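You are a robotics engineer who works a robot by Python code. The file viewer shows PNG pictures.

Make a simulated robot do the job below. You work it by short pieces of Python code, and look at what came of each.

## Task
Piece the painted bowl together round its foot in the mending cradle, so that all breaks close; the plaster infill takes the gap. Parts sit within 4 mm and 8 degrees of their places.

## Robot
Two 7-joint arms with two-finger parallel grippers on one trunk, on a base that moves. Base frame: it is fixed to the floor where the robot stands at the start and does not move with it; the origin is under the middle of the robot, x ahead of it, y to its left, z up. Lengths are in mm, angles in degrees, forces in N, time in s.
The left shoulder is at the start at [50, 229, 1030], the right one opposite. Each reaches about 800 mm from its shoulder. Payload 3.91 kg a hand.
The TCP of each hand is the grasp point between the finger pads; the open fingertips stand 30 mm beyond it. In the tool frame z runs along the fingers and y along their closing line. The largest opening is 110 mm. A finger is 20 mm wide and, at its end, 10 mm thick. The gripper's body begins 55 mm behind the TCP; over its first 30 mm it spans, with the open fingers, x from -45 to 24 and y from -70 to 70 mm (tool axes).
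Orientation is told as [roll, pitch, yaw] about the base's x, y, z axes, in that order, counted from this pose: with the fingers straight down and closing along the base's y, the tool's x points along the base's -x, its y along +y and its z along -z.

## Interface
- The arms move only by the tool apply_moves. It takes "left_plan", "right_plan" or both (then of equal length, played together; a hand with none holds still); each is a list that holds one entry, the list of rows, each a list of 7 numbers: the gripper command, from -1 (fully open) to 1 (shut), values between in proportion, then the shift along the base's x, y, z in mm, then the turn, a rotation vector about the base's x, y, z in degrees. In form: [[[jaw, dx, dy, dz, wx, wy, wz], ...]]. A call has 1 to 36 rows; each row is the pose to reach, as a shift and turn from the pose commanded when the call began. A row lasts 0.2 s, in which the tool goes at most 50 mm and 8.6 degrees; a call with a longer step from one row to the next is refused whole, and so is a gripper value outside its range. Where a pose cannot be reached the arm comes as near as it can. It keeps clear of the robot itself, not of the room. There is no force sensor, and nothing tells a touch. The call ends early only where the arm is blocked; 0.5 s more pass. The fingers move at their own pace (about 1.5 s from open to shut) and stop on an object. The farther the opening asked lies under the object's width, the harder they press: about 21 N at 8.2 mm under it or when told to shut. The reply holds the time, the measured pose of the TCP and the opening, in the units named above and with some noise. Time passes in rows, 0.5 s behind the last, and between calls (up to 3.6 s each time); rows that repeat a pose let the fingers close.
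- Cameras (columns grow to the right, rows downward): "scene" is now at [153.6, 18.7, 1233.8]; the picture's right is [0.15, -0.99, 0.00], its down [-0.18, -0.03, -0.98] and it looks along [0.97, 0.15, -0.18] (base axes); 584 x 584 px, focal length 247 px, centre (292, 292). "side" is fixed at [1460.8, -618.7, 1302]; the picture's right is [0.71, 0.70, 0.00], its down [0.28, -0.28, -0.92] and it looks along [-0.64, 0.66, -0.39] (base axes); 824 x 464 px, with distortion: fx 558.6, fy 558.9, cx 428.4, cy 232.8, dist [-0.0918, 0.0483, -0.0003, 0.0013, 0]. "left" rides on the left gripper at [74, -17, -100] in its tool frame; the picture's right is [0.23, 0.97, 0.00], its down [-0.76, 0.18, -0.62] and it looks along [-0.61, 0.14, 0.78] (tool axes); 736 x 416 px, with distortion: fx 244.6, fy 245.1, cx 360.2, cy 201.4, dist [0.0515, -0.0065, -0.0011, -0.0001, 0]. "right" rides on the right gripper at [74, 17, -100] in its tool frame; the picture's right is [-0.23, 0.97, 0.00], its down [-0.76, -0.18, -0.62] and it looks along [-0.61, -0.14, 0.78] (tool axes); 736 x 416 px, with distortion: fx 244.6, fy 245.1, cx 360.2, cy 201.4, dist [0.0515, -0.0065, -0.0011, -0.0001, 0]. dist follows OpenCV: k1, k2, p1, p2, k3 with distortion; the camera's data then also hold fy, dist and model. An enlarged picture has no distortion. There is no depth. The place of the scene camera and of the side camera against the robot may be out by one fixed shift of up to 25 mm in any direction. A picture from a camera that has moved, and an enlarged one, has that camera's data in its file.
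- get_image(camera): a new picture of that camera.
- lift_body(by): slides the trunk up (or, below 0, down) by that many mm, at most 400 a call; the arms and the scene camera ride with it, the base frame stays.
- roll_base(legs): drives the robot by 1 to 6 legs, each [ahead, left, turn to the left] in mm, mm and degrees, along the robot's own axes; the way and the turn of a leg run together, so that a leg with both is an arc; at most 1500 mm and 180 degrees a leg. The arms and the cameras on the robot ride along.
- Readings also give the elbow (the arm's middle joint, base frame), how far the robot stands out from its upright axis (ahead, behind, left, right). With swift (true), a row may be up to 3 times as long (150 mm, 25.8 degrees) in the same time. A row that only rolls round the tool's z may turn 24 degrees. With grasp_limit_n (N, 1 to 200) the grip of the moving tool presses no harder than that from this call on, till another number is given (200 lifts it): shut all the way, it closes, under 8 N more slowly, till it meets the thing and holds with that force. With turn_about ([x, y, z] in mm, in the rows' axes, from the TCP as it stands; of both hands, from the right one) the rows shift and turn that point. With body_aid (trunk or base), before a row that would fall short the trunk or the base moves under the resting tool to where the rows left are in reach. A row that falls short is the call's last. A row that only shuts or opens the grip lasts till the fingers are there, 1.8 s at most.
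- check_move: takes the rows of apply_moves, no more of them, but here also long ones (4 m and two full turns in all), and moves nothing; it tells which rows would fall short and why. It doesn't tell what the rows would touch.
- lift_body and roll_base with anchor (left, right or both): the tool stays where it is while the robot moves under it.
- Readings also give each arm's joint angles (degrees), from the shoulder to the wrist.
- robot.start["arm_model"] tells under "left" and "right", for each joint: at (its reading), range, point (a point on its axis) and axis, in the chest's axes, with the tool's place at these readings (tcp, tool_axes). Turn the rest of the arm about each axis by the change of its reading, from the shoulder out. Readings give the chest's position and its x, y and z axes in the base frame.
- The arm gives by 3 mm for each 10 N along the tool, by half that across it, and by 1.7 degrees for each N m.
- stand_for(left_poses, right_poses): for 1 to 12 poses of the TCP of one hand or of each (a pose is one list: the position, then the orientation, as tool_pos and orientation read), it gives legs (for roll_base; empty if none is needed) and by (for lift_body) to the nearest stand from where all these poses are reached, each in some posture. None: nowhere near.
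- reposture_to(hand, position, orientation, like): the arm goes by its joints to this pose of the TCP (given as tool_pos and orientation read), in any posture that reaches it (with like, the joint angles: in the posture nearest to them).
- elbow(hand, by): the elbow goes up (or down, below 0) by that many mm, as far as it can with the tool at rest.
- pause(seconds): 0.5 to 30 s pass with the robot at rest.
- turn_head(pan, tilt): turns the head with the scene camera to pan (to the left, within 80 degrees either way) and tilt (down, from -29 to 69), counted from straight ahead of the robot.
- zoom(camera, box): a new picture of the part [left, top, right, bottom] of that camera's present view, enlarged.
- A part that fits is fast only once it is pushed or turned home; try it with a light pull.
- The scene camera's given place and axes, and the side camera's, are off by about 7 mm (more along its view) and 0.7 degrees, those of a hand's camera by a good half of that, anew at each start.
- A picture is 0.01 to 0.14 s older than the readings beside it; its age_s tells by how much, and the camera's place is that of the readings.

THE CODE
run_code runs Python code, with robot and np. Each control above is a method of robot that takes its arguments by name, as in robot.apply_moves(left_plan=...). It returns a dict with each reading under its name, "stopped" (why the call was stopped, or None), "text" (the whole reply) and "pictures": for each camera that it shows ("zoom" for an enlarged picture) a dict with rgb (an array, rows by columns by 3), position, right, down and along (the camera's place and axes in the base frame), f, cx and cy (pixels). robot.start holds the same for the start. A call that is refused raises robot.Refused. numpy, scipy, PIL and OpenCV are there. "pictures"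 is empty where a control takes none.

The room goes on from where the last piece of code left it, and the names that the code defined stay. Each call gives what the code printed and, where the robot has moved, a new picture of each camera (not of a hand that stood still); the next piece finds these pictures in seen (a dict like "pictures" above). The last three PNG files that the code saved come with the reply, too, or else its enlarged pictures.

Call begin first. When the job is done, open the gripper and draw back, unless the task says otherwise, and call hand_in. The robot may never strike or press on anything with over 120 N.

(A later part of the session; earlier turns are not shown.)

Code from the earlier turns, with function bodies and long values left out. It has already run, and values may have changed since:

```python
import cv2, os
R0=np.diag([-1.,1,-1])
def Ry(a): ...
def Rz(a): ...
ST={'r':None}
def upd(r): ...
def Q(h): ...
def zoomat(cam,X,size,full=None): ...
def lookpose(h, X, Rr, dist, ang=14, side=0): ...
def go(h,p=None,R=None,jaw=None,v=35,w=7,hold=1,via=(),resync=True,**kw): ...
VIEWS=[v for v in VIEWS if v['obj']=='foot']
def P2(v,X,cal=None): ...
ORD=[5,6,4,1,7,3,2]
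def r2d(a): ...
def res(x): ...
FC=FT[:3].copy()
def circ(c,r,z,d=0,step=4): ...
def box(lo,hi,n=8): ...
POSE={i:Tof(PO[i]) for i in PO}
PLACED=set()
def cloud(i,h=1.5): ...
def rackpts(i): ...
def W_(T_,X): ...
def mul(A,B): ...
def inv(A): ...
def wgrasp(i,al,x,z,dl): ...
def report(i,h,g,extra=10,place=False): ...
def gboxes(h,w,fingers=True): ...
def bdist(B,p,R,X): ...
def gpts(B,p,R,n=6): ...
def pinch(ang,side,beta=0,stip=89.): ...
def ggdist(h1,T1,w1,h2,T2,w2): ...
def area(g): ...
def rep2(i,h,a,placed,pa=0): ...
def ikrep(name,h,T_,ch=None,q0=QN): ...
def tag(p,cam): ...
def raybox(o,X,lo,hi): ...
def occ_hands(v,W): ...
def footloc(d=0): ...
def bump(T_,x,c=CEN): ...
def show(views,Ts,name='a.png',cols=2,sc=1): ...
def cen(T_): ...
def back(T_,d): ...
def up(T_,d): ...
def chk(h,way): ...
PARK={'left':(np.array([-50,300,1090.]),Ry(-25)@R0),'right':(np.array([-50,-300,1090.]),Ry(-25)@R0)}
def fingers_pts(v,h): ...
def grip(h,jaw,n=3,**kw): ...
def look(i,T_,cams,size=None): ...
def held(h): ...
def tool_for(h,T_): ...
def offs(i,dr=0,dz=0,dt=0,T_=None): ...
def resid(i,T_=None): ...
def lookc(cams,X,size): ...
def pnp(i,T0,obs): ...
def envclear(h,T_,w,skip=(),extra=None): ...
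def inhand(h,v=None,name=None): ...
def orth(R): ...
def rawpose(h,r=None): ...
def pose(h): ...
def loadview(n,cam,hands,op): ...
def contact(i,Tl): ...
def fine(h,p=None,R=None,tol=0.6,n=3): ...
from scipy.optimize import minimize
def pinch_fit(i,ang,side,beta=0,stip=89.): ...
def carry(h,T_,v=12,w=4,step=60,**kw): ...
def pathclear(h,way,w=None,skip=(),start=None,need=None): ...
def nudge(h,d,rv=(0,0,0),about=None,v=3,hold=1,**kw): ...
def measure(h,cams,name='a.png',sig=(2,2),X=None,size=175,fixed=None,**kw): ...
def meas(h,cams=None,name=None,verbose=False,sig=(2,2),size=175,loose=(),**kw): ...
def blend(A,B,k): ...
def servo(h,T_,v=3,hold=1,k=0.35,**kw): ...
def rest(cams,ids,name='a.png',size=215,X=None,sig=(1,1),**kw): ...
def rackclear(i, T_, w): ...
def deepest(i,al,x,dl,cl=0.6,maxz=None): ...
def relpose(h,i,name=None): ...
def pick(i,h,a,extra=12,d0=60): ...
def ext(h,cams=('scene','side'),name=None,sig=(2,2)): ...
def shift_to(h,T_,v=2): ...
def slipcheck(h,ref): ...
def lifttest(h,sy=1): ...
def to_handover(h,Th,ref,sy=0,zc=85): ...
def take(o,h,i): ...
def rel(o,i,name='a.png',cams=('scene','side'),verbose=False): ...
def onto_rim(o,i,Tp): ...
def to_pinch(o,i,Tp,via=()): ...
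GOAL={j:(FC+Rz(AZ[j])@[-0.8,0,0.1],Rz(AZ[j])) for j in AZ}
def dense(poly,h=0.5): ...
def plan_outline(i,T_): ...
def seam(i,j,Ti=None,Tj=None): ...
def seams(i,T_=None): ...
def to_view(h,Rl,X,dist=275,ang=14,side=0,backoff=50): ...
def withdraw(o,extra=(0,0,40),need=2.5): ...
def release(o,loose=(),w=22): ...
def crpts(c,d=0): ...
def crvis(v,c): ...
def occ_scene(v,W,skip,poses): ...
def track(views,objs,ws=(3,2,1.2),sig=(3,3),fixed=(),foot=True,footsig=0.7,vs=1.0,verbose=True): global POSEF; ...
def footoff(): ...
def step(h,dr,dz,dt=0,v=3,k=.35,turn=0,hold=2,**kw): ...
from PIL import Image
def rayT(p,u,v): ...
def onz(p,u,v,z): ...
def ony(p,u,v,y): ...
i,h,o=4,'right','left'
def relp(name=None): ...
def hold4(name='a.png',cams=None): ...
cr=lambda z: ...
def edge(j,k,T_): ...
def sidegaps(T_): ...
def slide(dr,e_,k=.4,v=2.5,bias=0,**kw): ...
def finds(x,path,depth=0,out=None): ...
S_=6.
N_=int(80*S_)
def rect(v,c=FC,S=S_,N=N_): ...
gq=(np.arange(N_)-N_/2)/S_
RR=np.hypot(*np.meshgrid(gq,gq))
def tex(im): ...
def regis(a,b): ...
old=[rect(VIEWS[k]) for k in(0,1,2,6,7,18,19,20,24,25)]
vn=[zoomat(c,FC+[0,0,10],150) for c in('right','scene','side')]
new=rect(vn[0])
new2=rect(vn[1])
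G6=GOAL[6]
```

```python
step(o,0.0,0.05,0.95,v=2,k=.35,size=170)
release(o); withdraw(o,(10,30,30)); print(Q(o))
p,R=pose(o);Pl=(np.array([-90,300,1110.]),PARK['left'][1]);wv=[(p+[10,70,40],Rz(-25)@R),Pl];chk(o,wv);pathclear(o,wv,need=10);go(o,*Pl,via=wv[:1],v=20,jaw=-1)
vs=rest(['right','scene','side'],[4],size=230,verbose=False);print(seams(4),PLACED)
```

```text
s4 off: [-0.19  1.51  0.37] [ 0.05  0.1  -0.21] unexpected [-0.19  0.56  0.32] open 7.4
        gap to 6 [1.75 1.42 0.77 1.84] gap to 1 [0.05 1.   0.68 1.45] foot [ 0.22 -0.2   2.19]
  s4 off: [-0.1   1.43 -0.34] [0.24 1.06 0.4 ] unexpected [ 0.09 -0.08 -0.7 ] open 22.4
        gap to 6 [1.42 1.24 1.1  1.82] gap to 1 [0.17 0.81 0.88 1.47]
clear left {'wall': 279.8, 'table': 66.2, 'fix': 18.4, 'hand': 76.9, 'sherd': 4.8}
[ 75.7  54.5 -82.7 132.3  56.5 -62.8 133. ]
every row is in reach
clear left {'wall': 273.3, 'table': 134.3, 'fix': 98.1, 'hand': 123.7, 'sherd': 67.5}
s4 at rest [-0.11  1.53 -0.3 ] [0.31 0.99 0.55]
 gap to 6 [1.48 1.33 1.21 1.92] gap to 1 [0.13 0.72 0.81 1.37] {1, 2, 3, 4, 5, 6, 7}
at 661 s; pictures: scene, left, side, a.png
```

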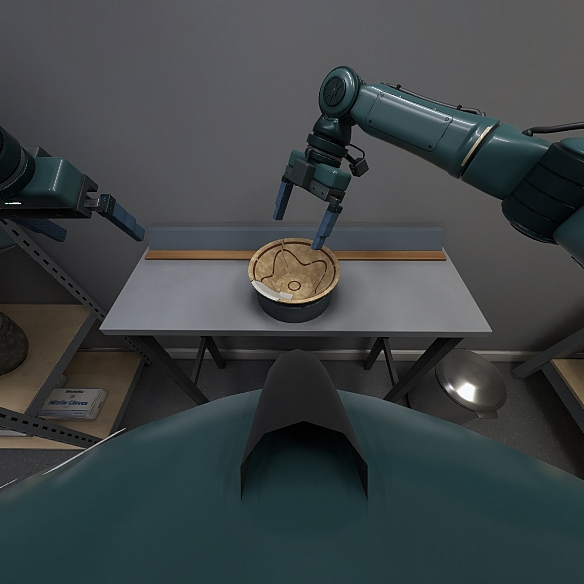

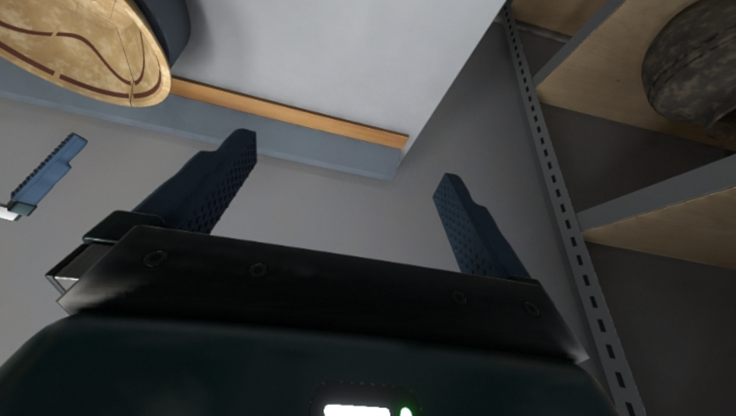

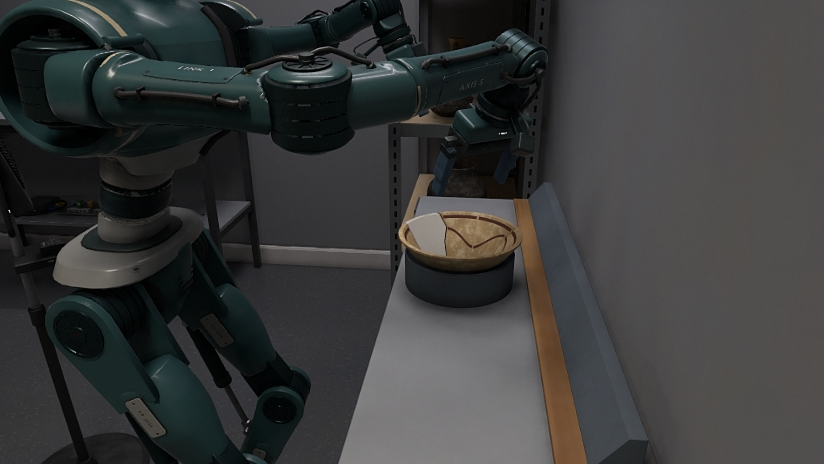

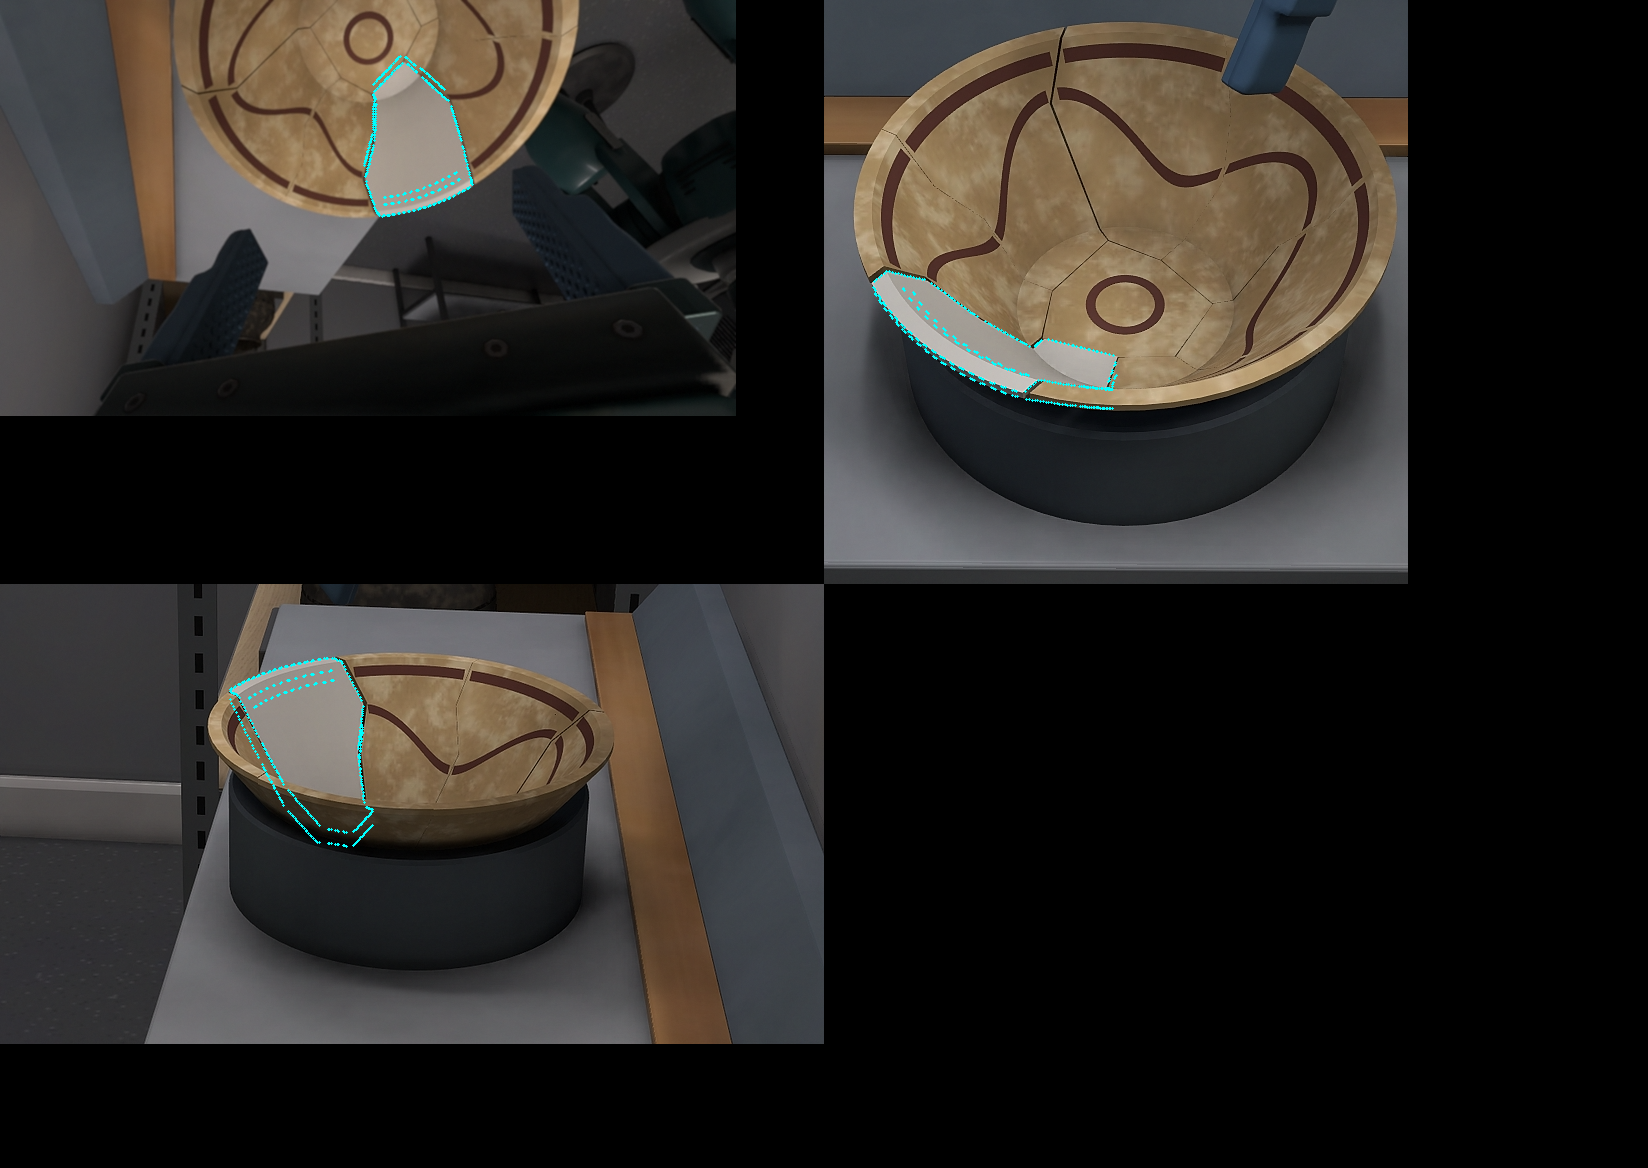

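```python
h='right';Rl=Rz(70)@Ry(0)@R0;Tv=(lookpose(h,FC+[0,0,30],Rl,300,17,0),Rl)
Rl=Rz(70)@Ry(-20)@R0;Tv=(lookpose(h,FC+[0,0,30],Rl,300,22,0),Rl);print(Tv[0]);ikrep('top',h,Tv,q0=Q(h));chk(h,[Tv]);pathclear(h,[Tv],need=40);go(h,*Tv,v=15)
for k in range(2): vs=rest(['right','scene','side'],[5,6,4,1,7,3,2],size=235,verbose=False,name=None);print()
for k in range(7): a_,b_=ORD[k],ORD[(k+1)%7];print(a_,b_,seam(a_,b_))
vt=zoomat('right',FC+[0,0,35],215);track([vt]+vs[1:],{4:POSE[4]},sig=(.3,.3),fixed=[1,2,3,5,6,7],verbose=False)
r_=np.array([regis(a,rect(vs[1])) for a in old]);print('foot turn, shift',r_.mean(0).round(2))
Image.fromarray(cv2.resize(vt['rgb'],None,fx=2,fy=2,interpolation=cv2.INTER_CUBIC)).save('a.png')
Image.fromarray(np.hstack([vs[1]['rgb'],cv2.copyMakeBorder(vs[2]['rgb'],0,584-vs[2]['rgb'].shape[0],0,0,cv2.BORDER_CONSTANT)])).save('b.png')
```

```text
[ -16.8   -91.83 1057.02]
top            r [ 89.  39. -82.  99.  93. -77. -10.] err 0.0 marg 38 elbow [-203. -402. 1199.] wrist [ -39. -153. 1236.]
every row is in reach
clear right {'wall': 105.7, 'table': 165.9, 'fix': 110.5, 'hand': 238.2, 'sherd': 81.6}
s5 at rest [ 0.56 -0.02 -0.41] [ 0.16 -0.29  0.51]
s6 at rest [-0.05  1.35 -0.24] [-0.69  0.49  0.67]
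s4 at rest [-0.04  1.29 -0.5 ] [0.33 0.95 0.49]
s1 at rest [-0.03  1.64 -0.09] [0.15 0.38 1.35]
s7 at rest [ 0.45  0.98 -0.08] [0.49 0.01 0.63]
s3 at rest [ 0.23  0.23 -0.05] [ 0.28 -0.27  0.17]
s2 at rest [0.13 0.03 0.1 ] [-0.14 -0.38 -0.11]

s5 at rest [ 0.6   0.02 -0.43] [ 0.17 -0.24  0.49]
s6 at rest [ 0.12  1.36 -0.38] [-0.61  0.22  0.88]
s4 at rest [-0.03  1.23 -0.53] [0.34 0.95 0.48]
s1 at rest [-0.02  1.41 -0.1 ] [0.22 0.38 1.14]
s7 at rest [ 0.42  0.99 -0.12] [ 0.42 -0.02  0.75]
s3 at rest [ 0.31  0.29 -0.11] [ 0.26 -0.34  0.21]
s2 at rest [0.18 0.17 0.03] [ 0.05 -0.46 -0.14]

5 6 [1.23 1.39 1.88 2.37]
6 4 [ 0.81  0.33 -0.08  0.14]
4 1 [-0.28  0.26  0.33  0.83]
1 7 [ 0.08  0.23 -0.12 -0.07]
7 3 [ 0.28  0.2  -0.15 -0.2 ]
3 2 [0.64 0.36 0.46 0.48]
2 5 [0.33 0.38 0.47 1.03]
foot turn, shift [ 0.59  0.14 -0.21  0.96]
at 663 s; pictures: scene, right, side, a.png, b.png
```

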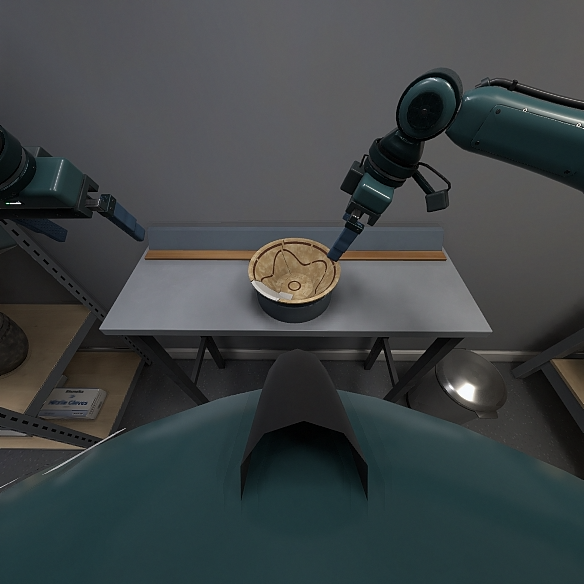

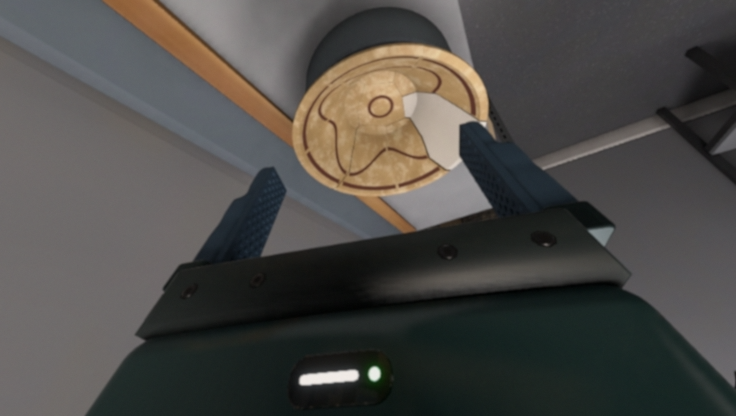

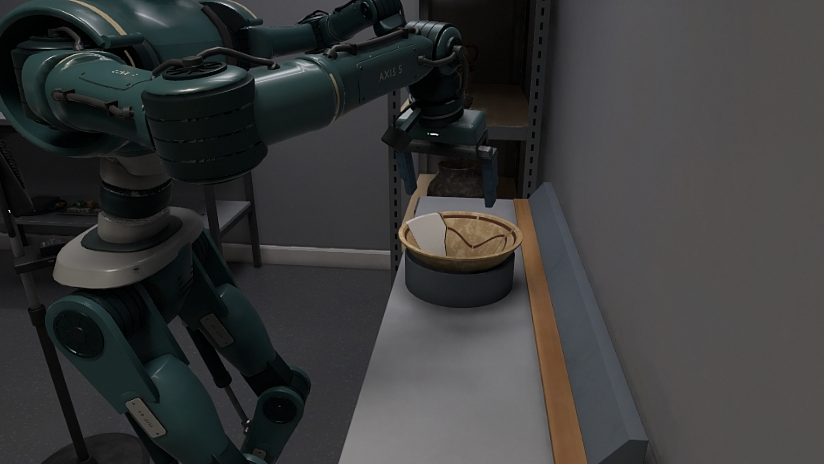

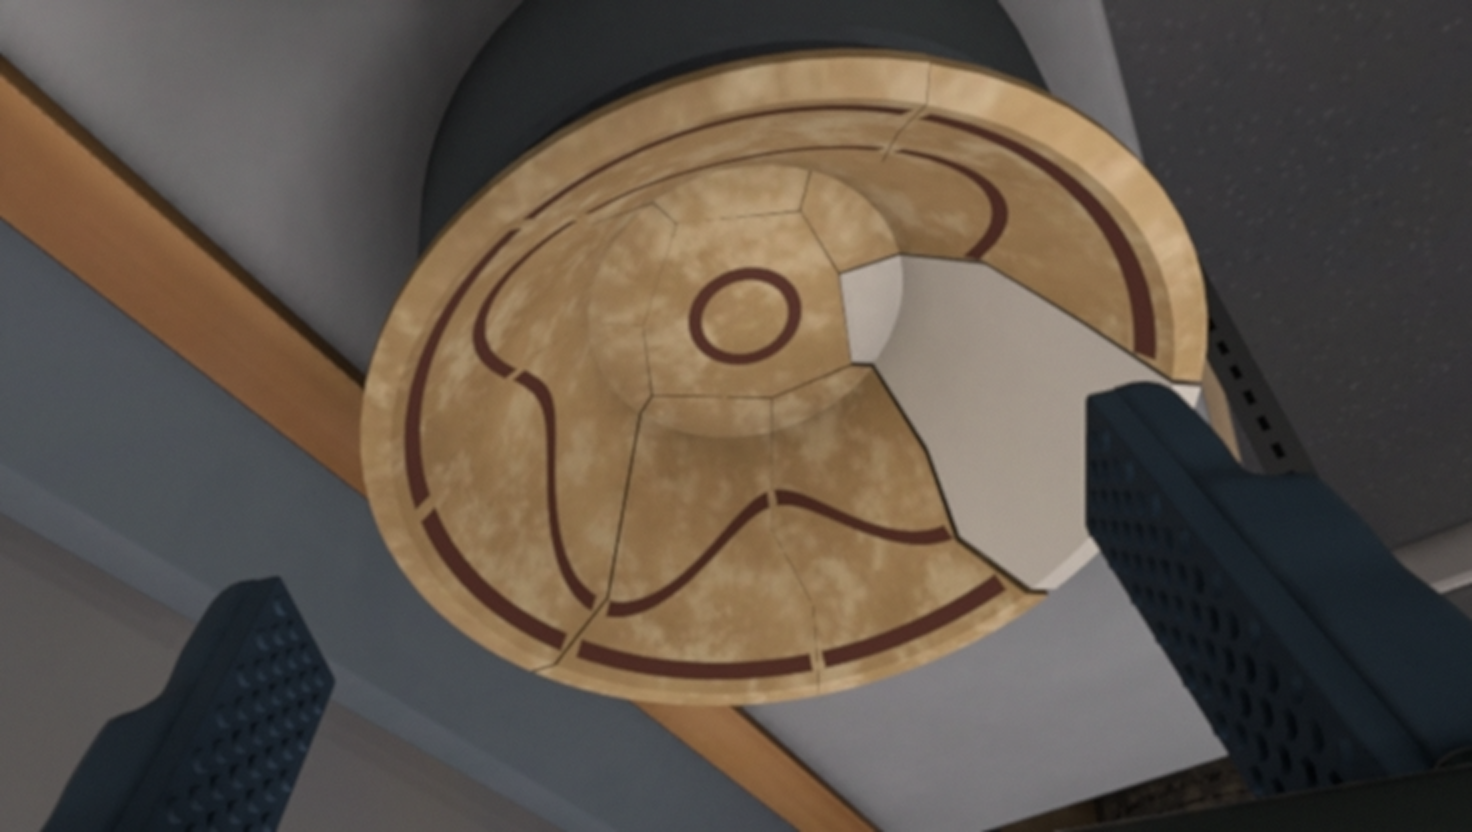

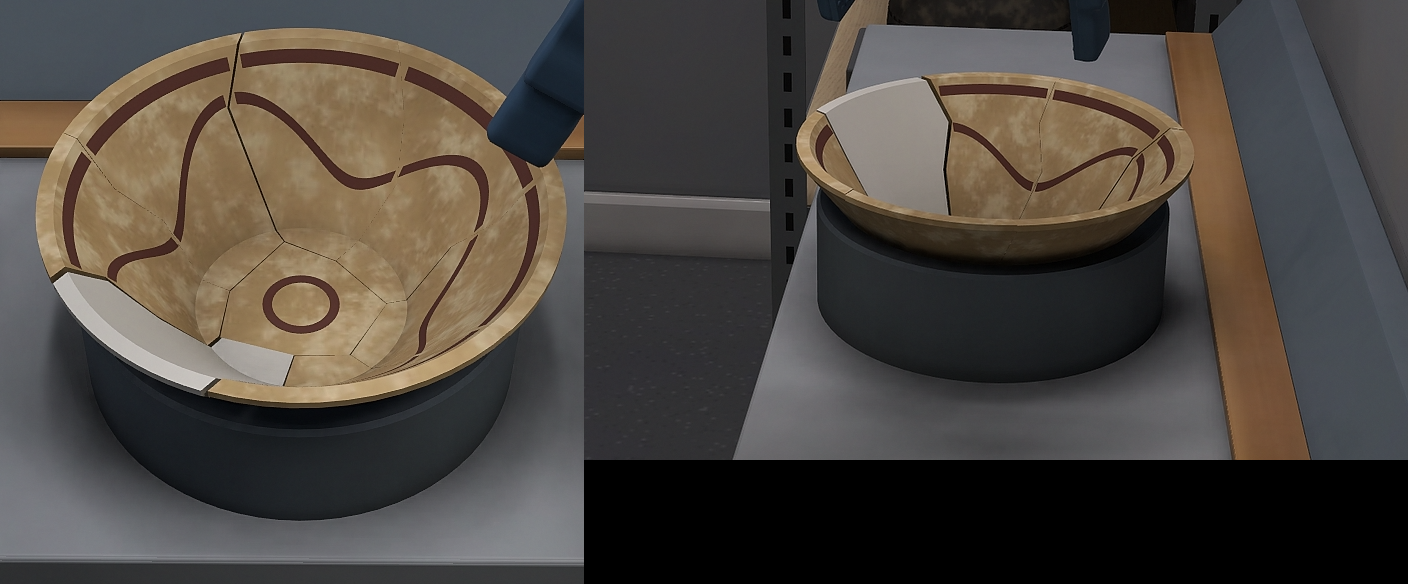

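```python
Pr=(np.array([-90,-300,1110.]),PARK['right'][1]);p,R=pose('right');wv=[(p+[-10,-60,40],R),Pr];chk('right',wv);pathclear('right',wv,need=30);go('right',*Pr,via=wv[:1],v=20,jaw=-1)
a1=zoomat('side',FC+[0,0,25],200);upd(robot.pause(seconds=10));a2=zoomat('side',FC+[0,0,25],200)
g1,g2=[cv2.cvtColor(v['rgb'],cv2.COLOR_RGB2GRAY).astype(np.float32) for v in(a1,a2)]
fl=cv2.calcOpticalFlowFarneback(g1,g2,None,.5,2,21,3,5,1.1,0);m=(a1['rgb'][...,0].astype(int)-a1['rgb'][...,2]>25)&(np.hypot(cv2.Sobel(g1,5,1,0),cv2.Sobel(g1,5,0,1))>40)
print('flow over 10 s, px (median, 99%)',np.percentile(np.hypot(*fl[m].T),[50,99]).round(2))
z=zoomat('scene',FC+[0,0,25],235);print(ST['r']['left_opening'],ST['r']['right_opening'],pose('left')[0],pose('right')[0])
```

```text
every row is in reach
clear right {'wall': 177.5, 'table': 181.0, 'fix': 126.9, 'hand': 288.8, 'sherd': 94.1}
flow over 10 s, px (median, 99%) [0.02 0.17]
109.9 109.9 [ -90.39  300.16 1107.59] [ -88.43 -301.35 1111.89]
at 676 s; pictures: scene, right, side, 2505_zoom.png, 2509_zoom.png, 2511_zoom.png
```

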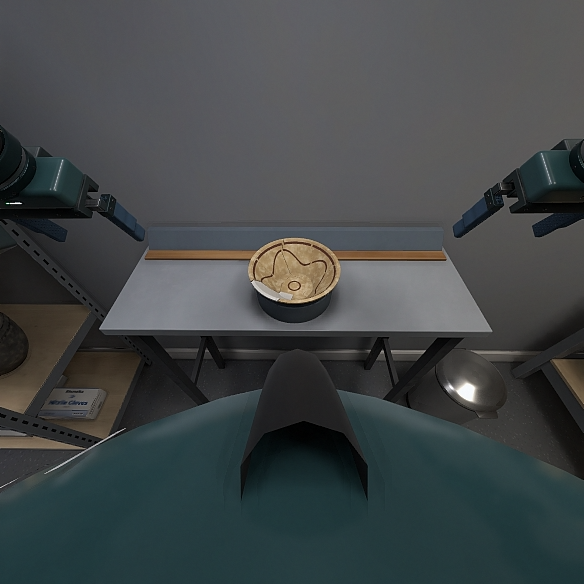

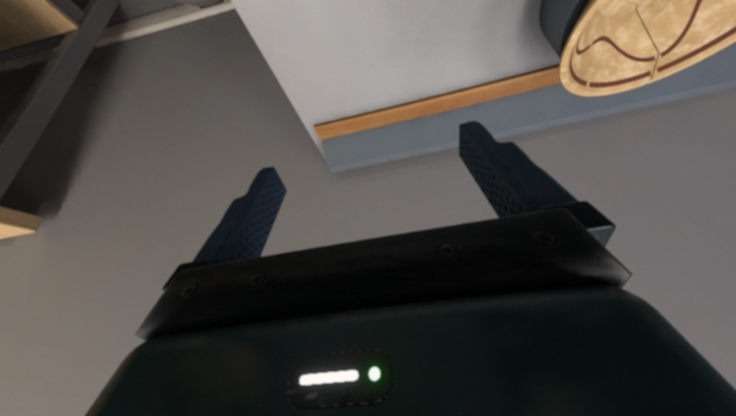

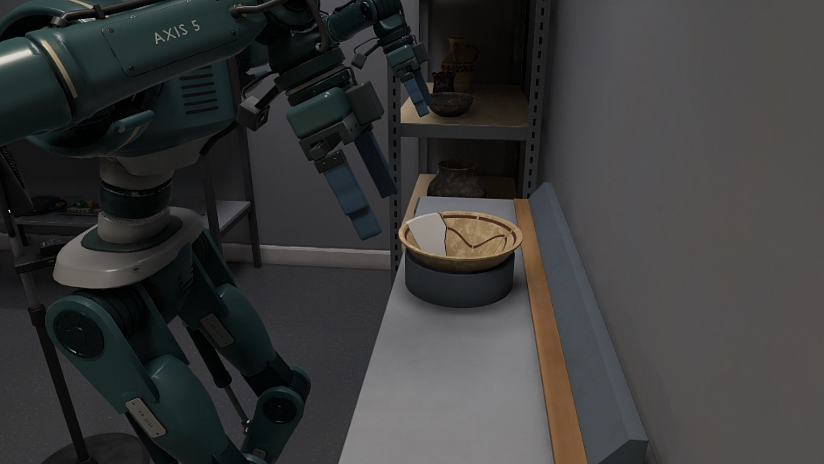

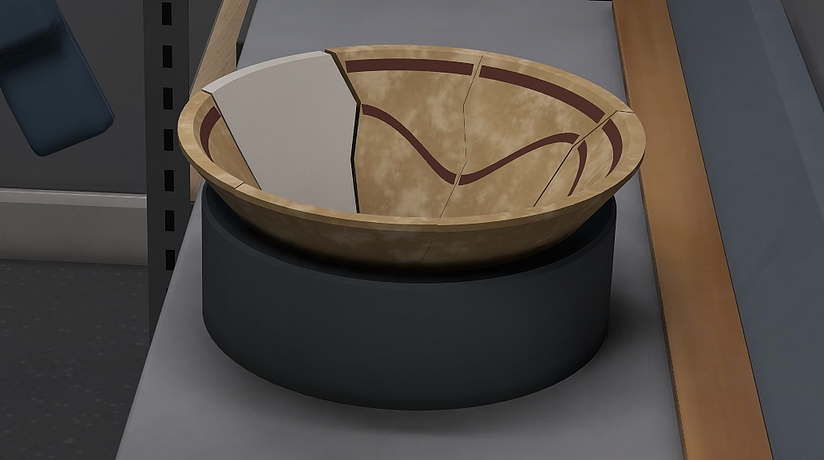

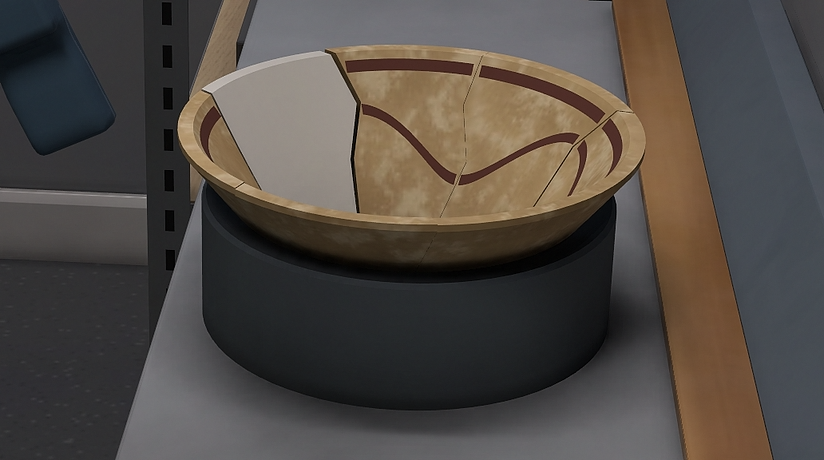

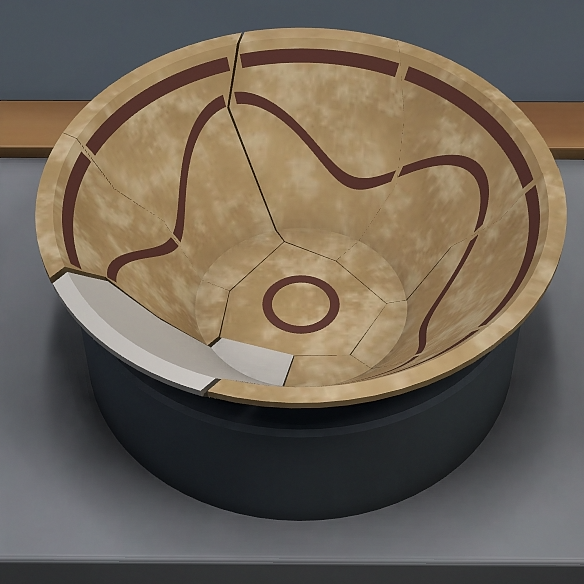

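Request:
hand_in()

```text
Handed in.
```

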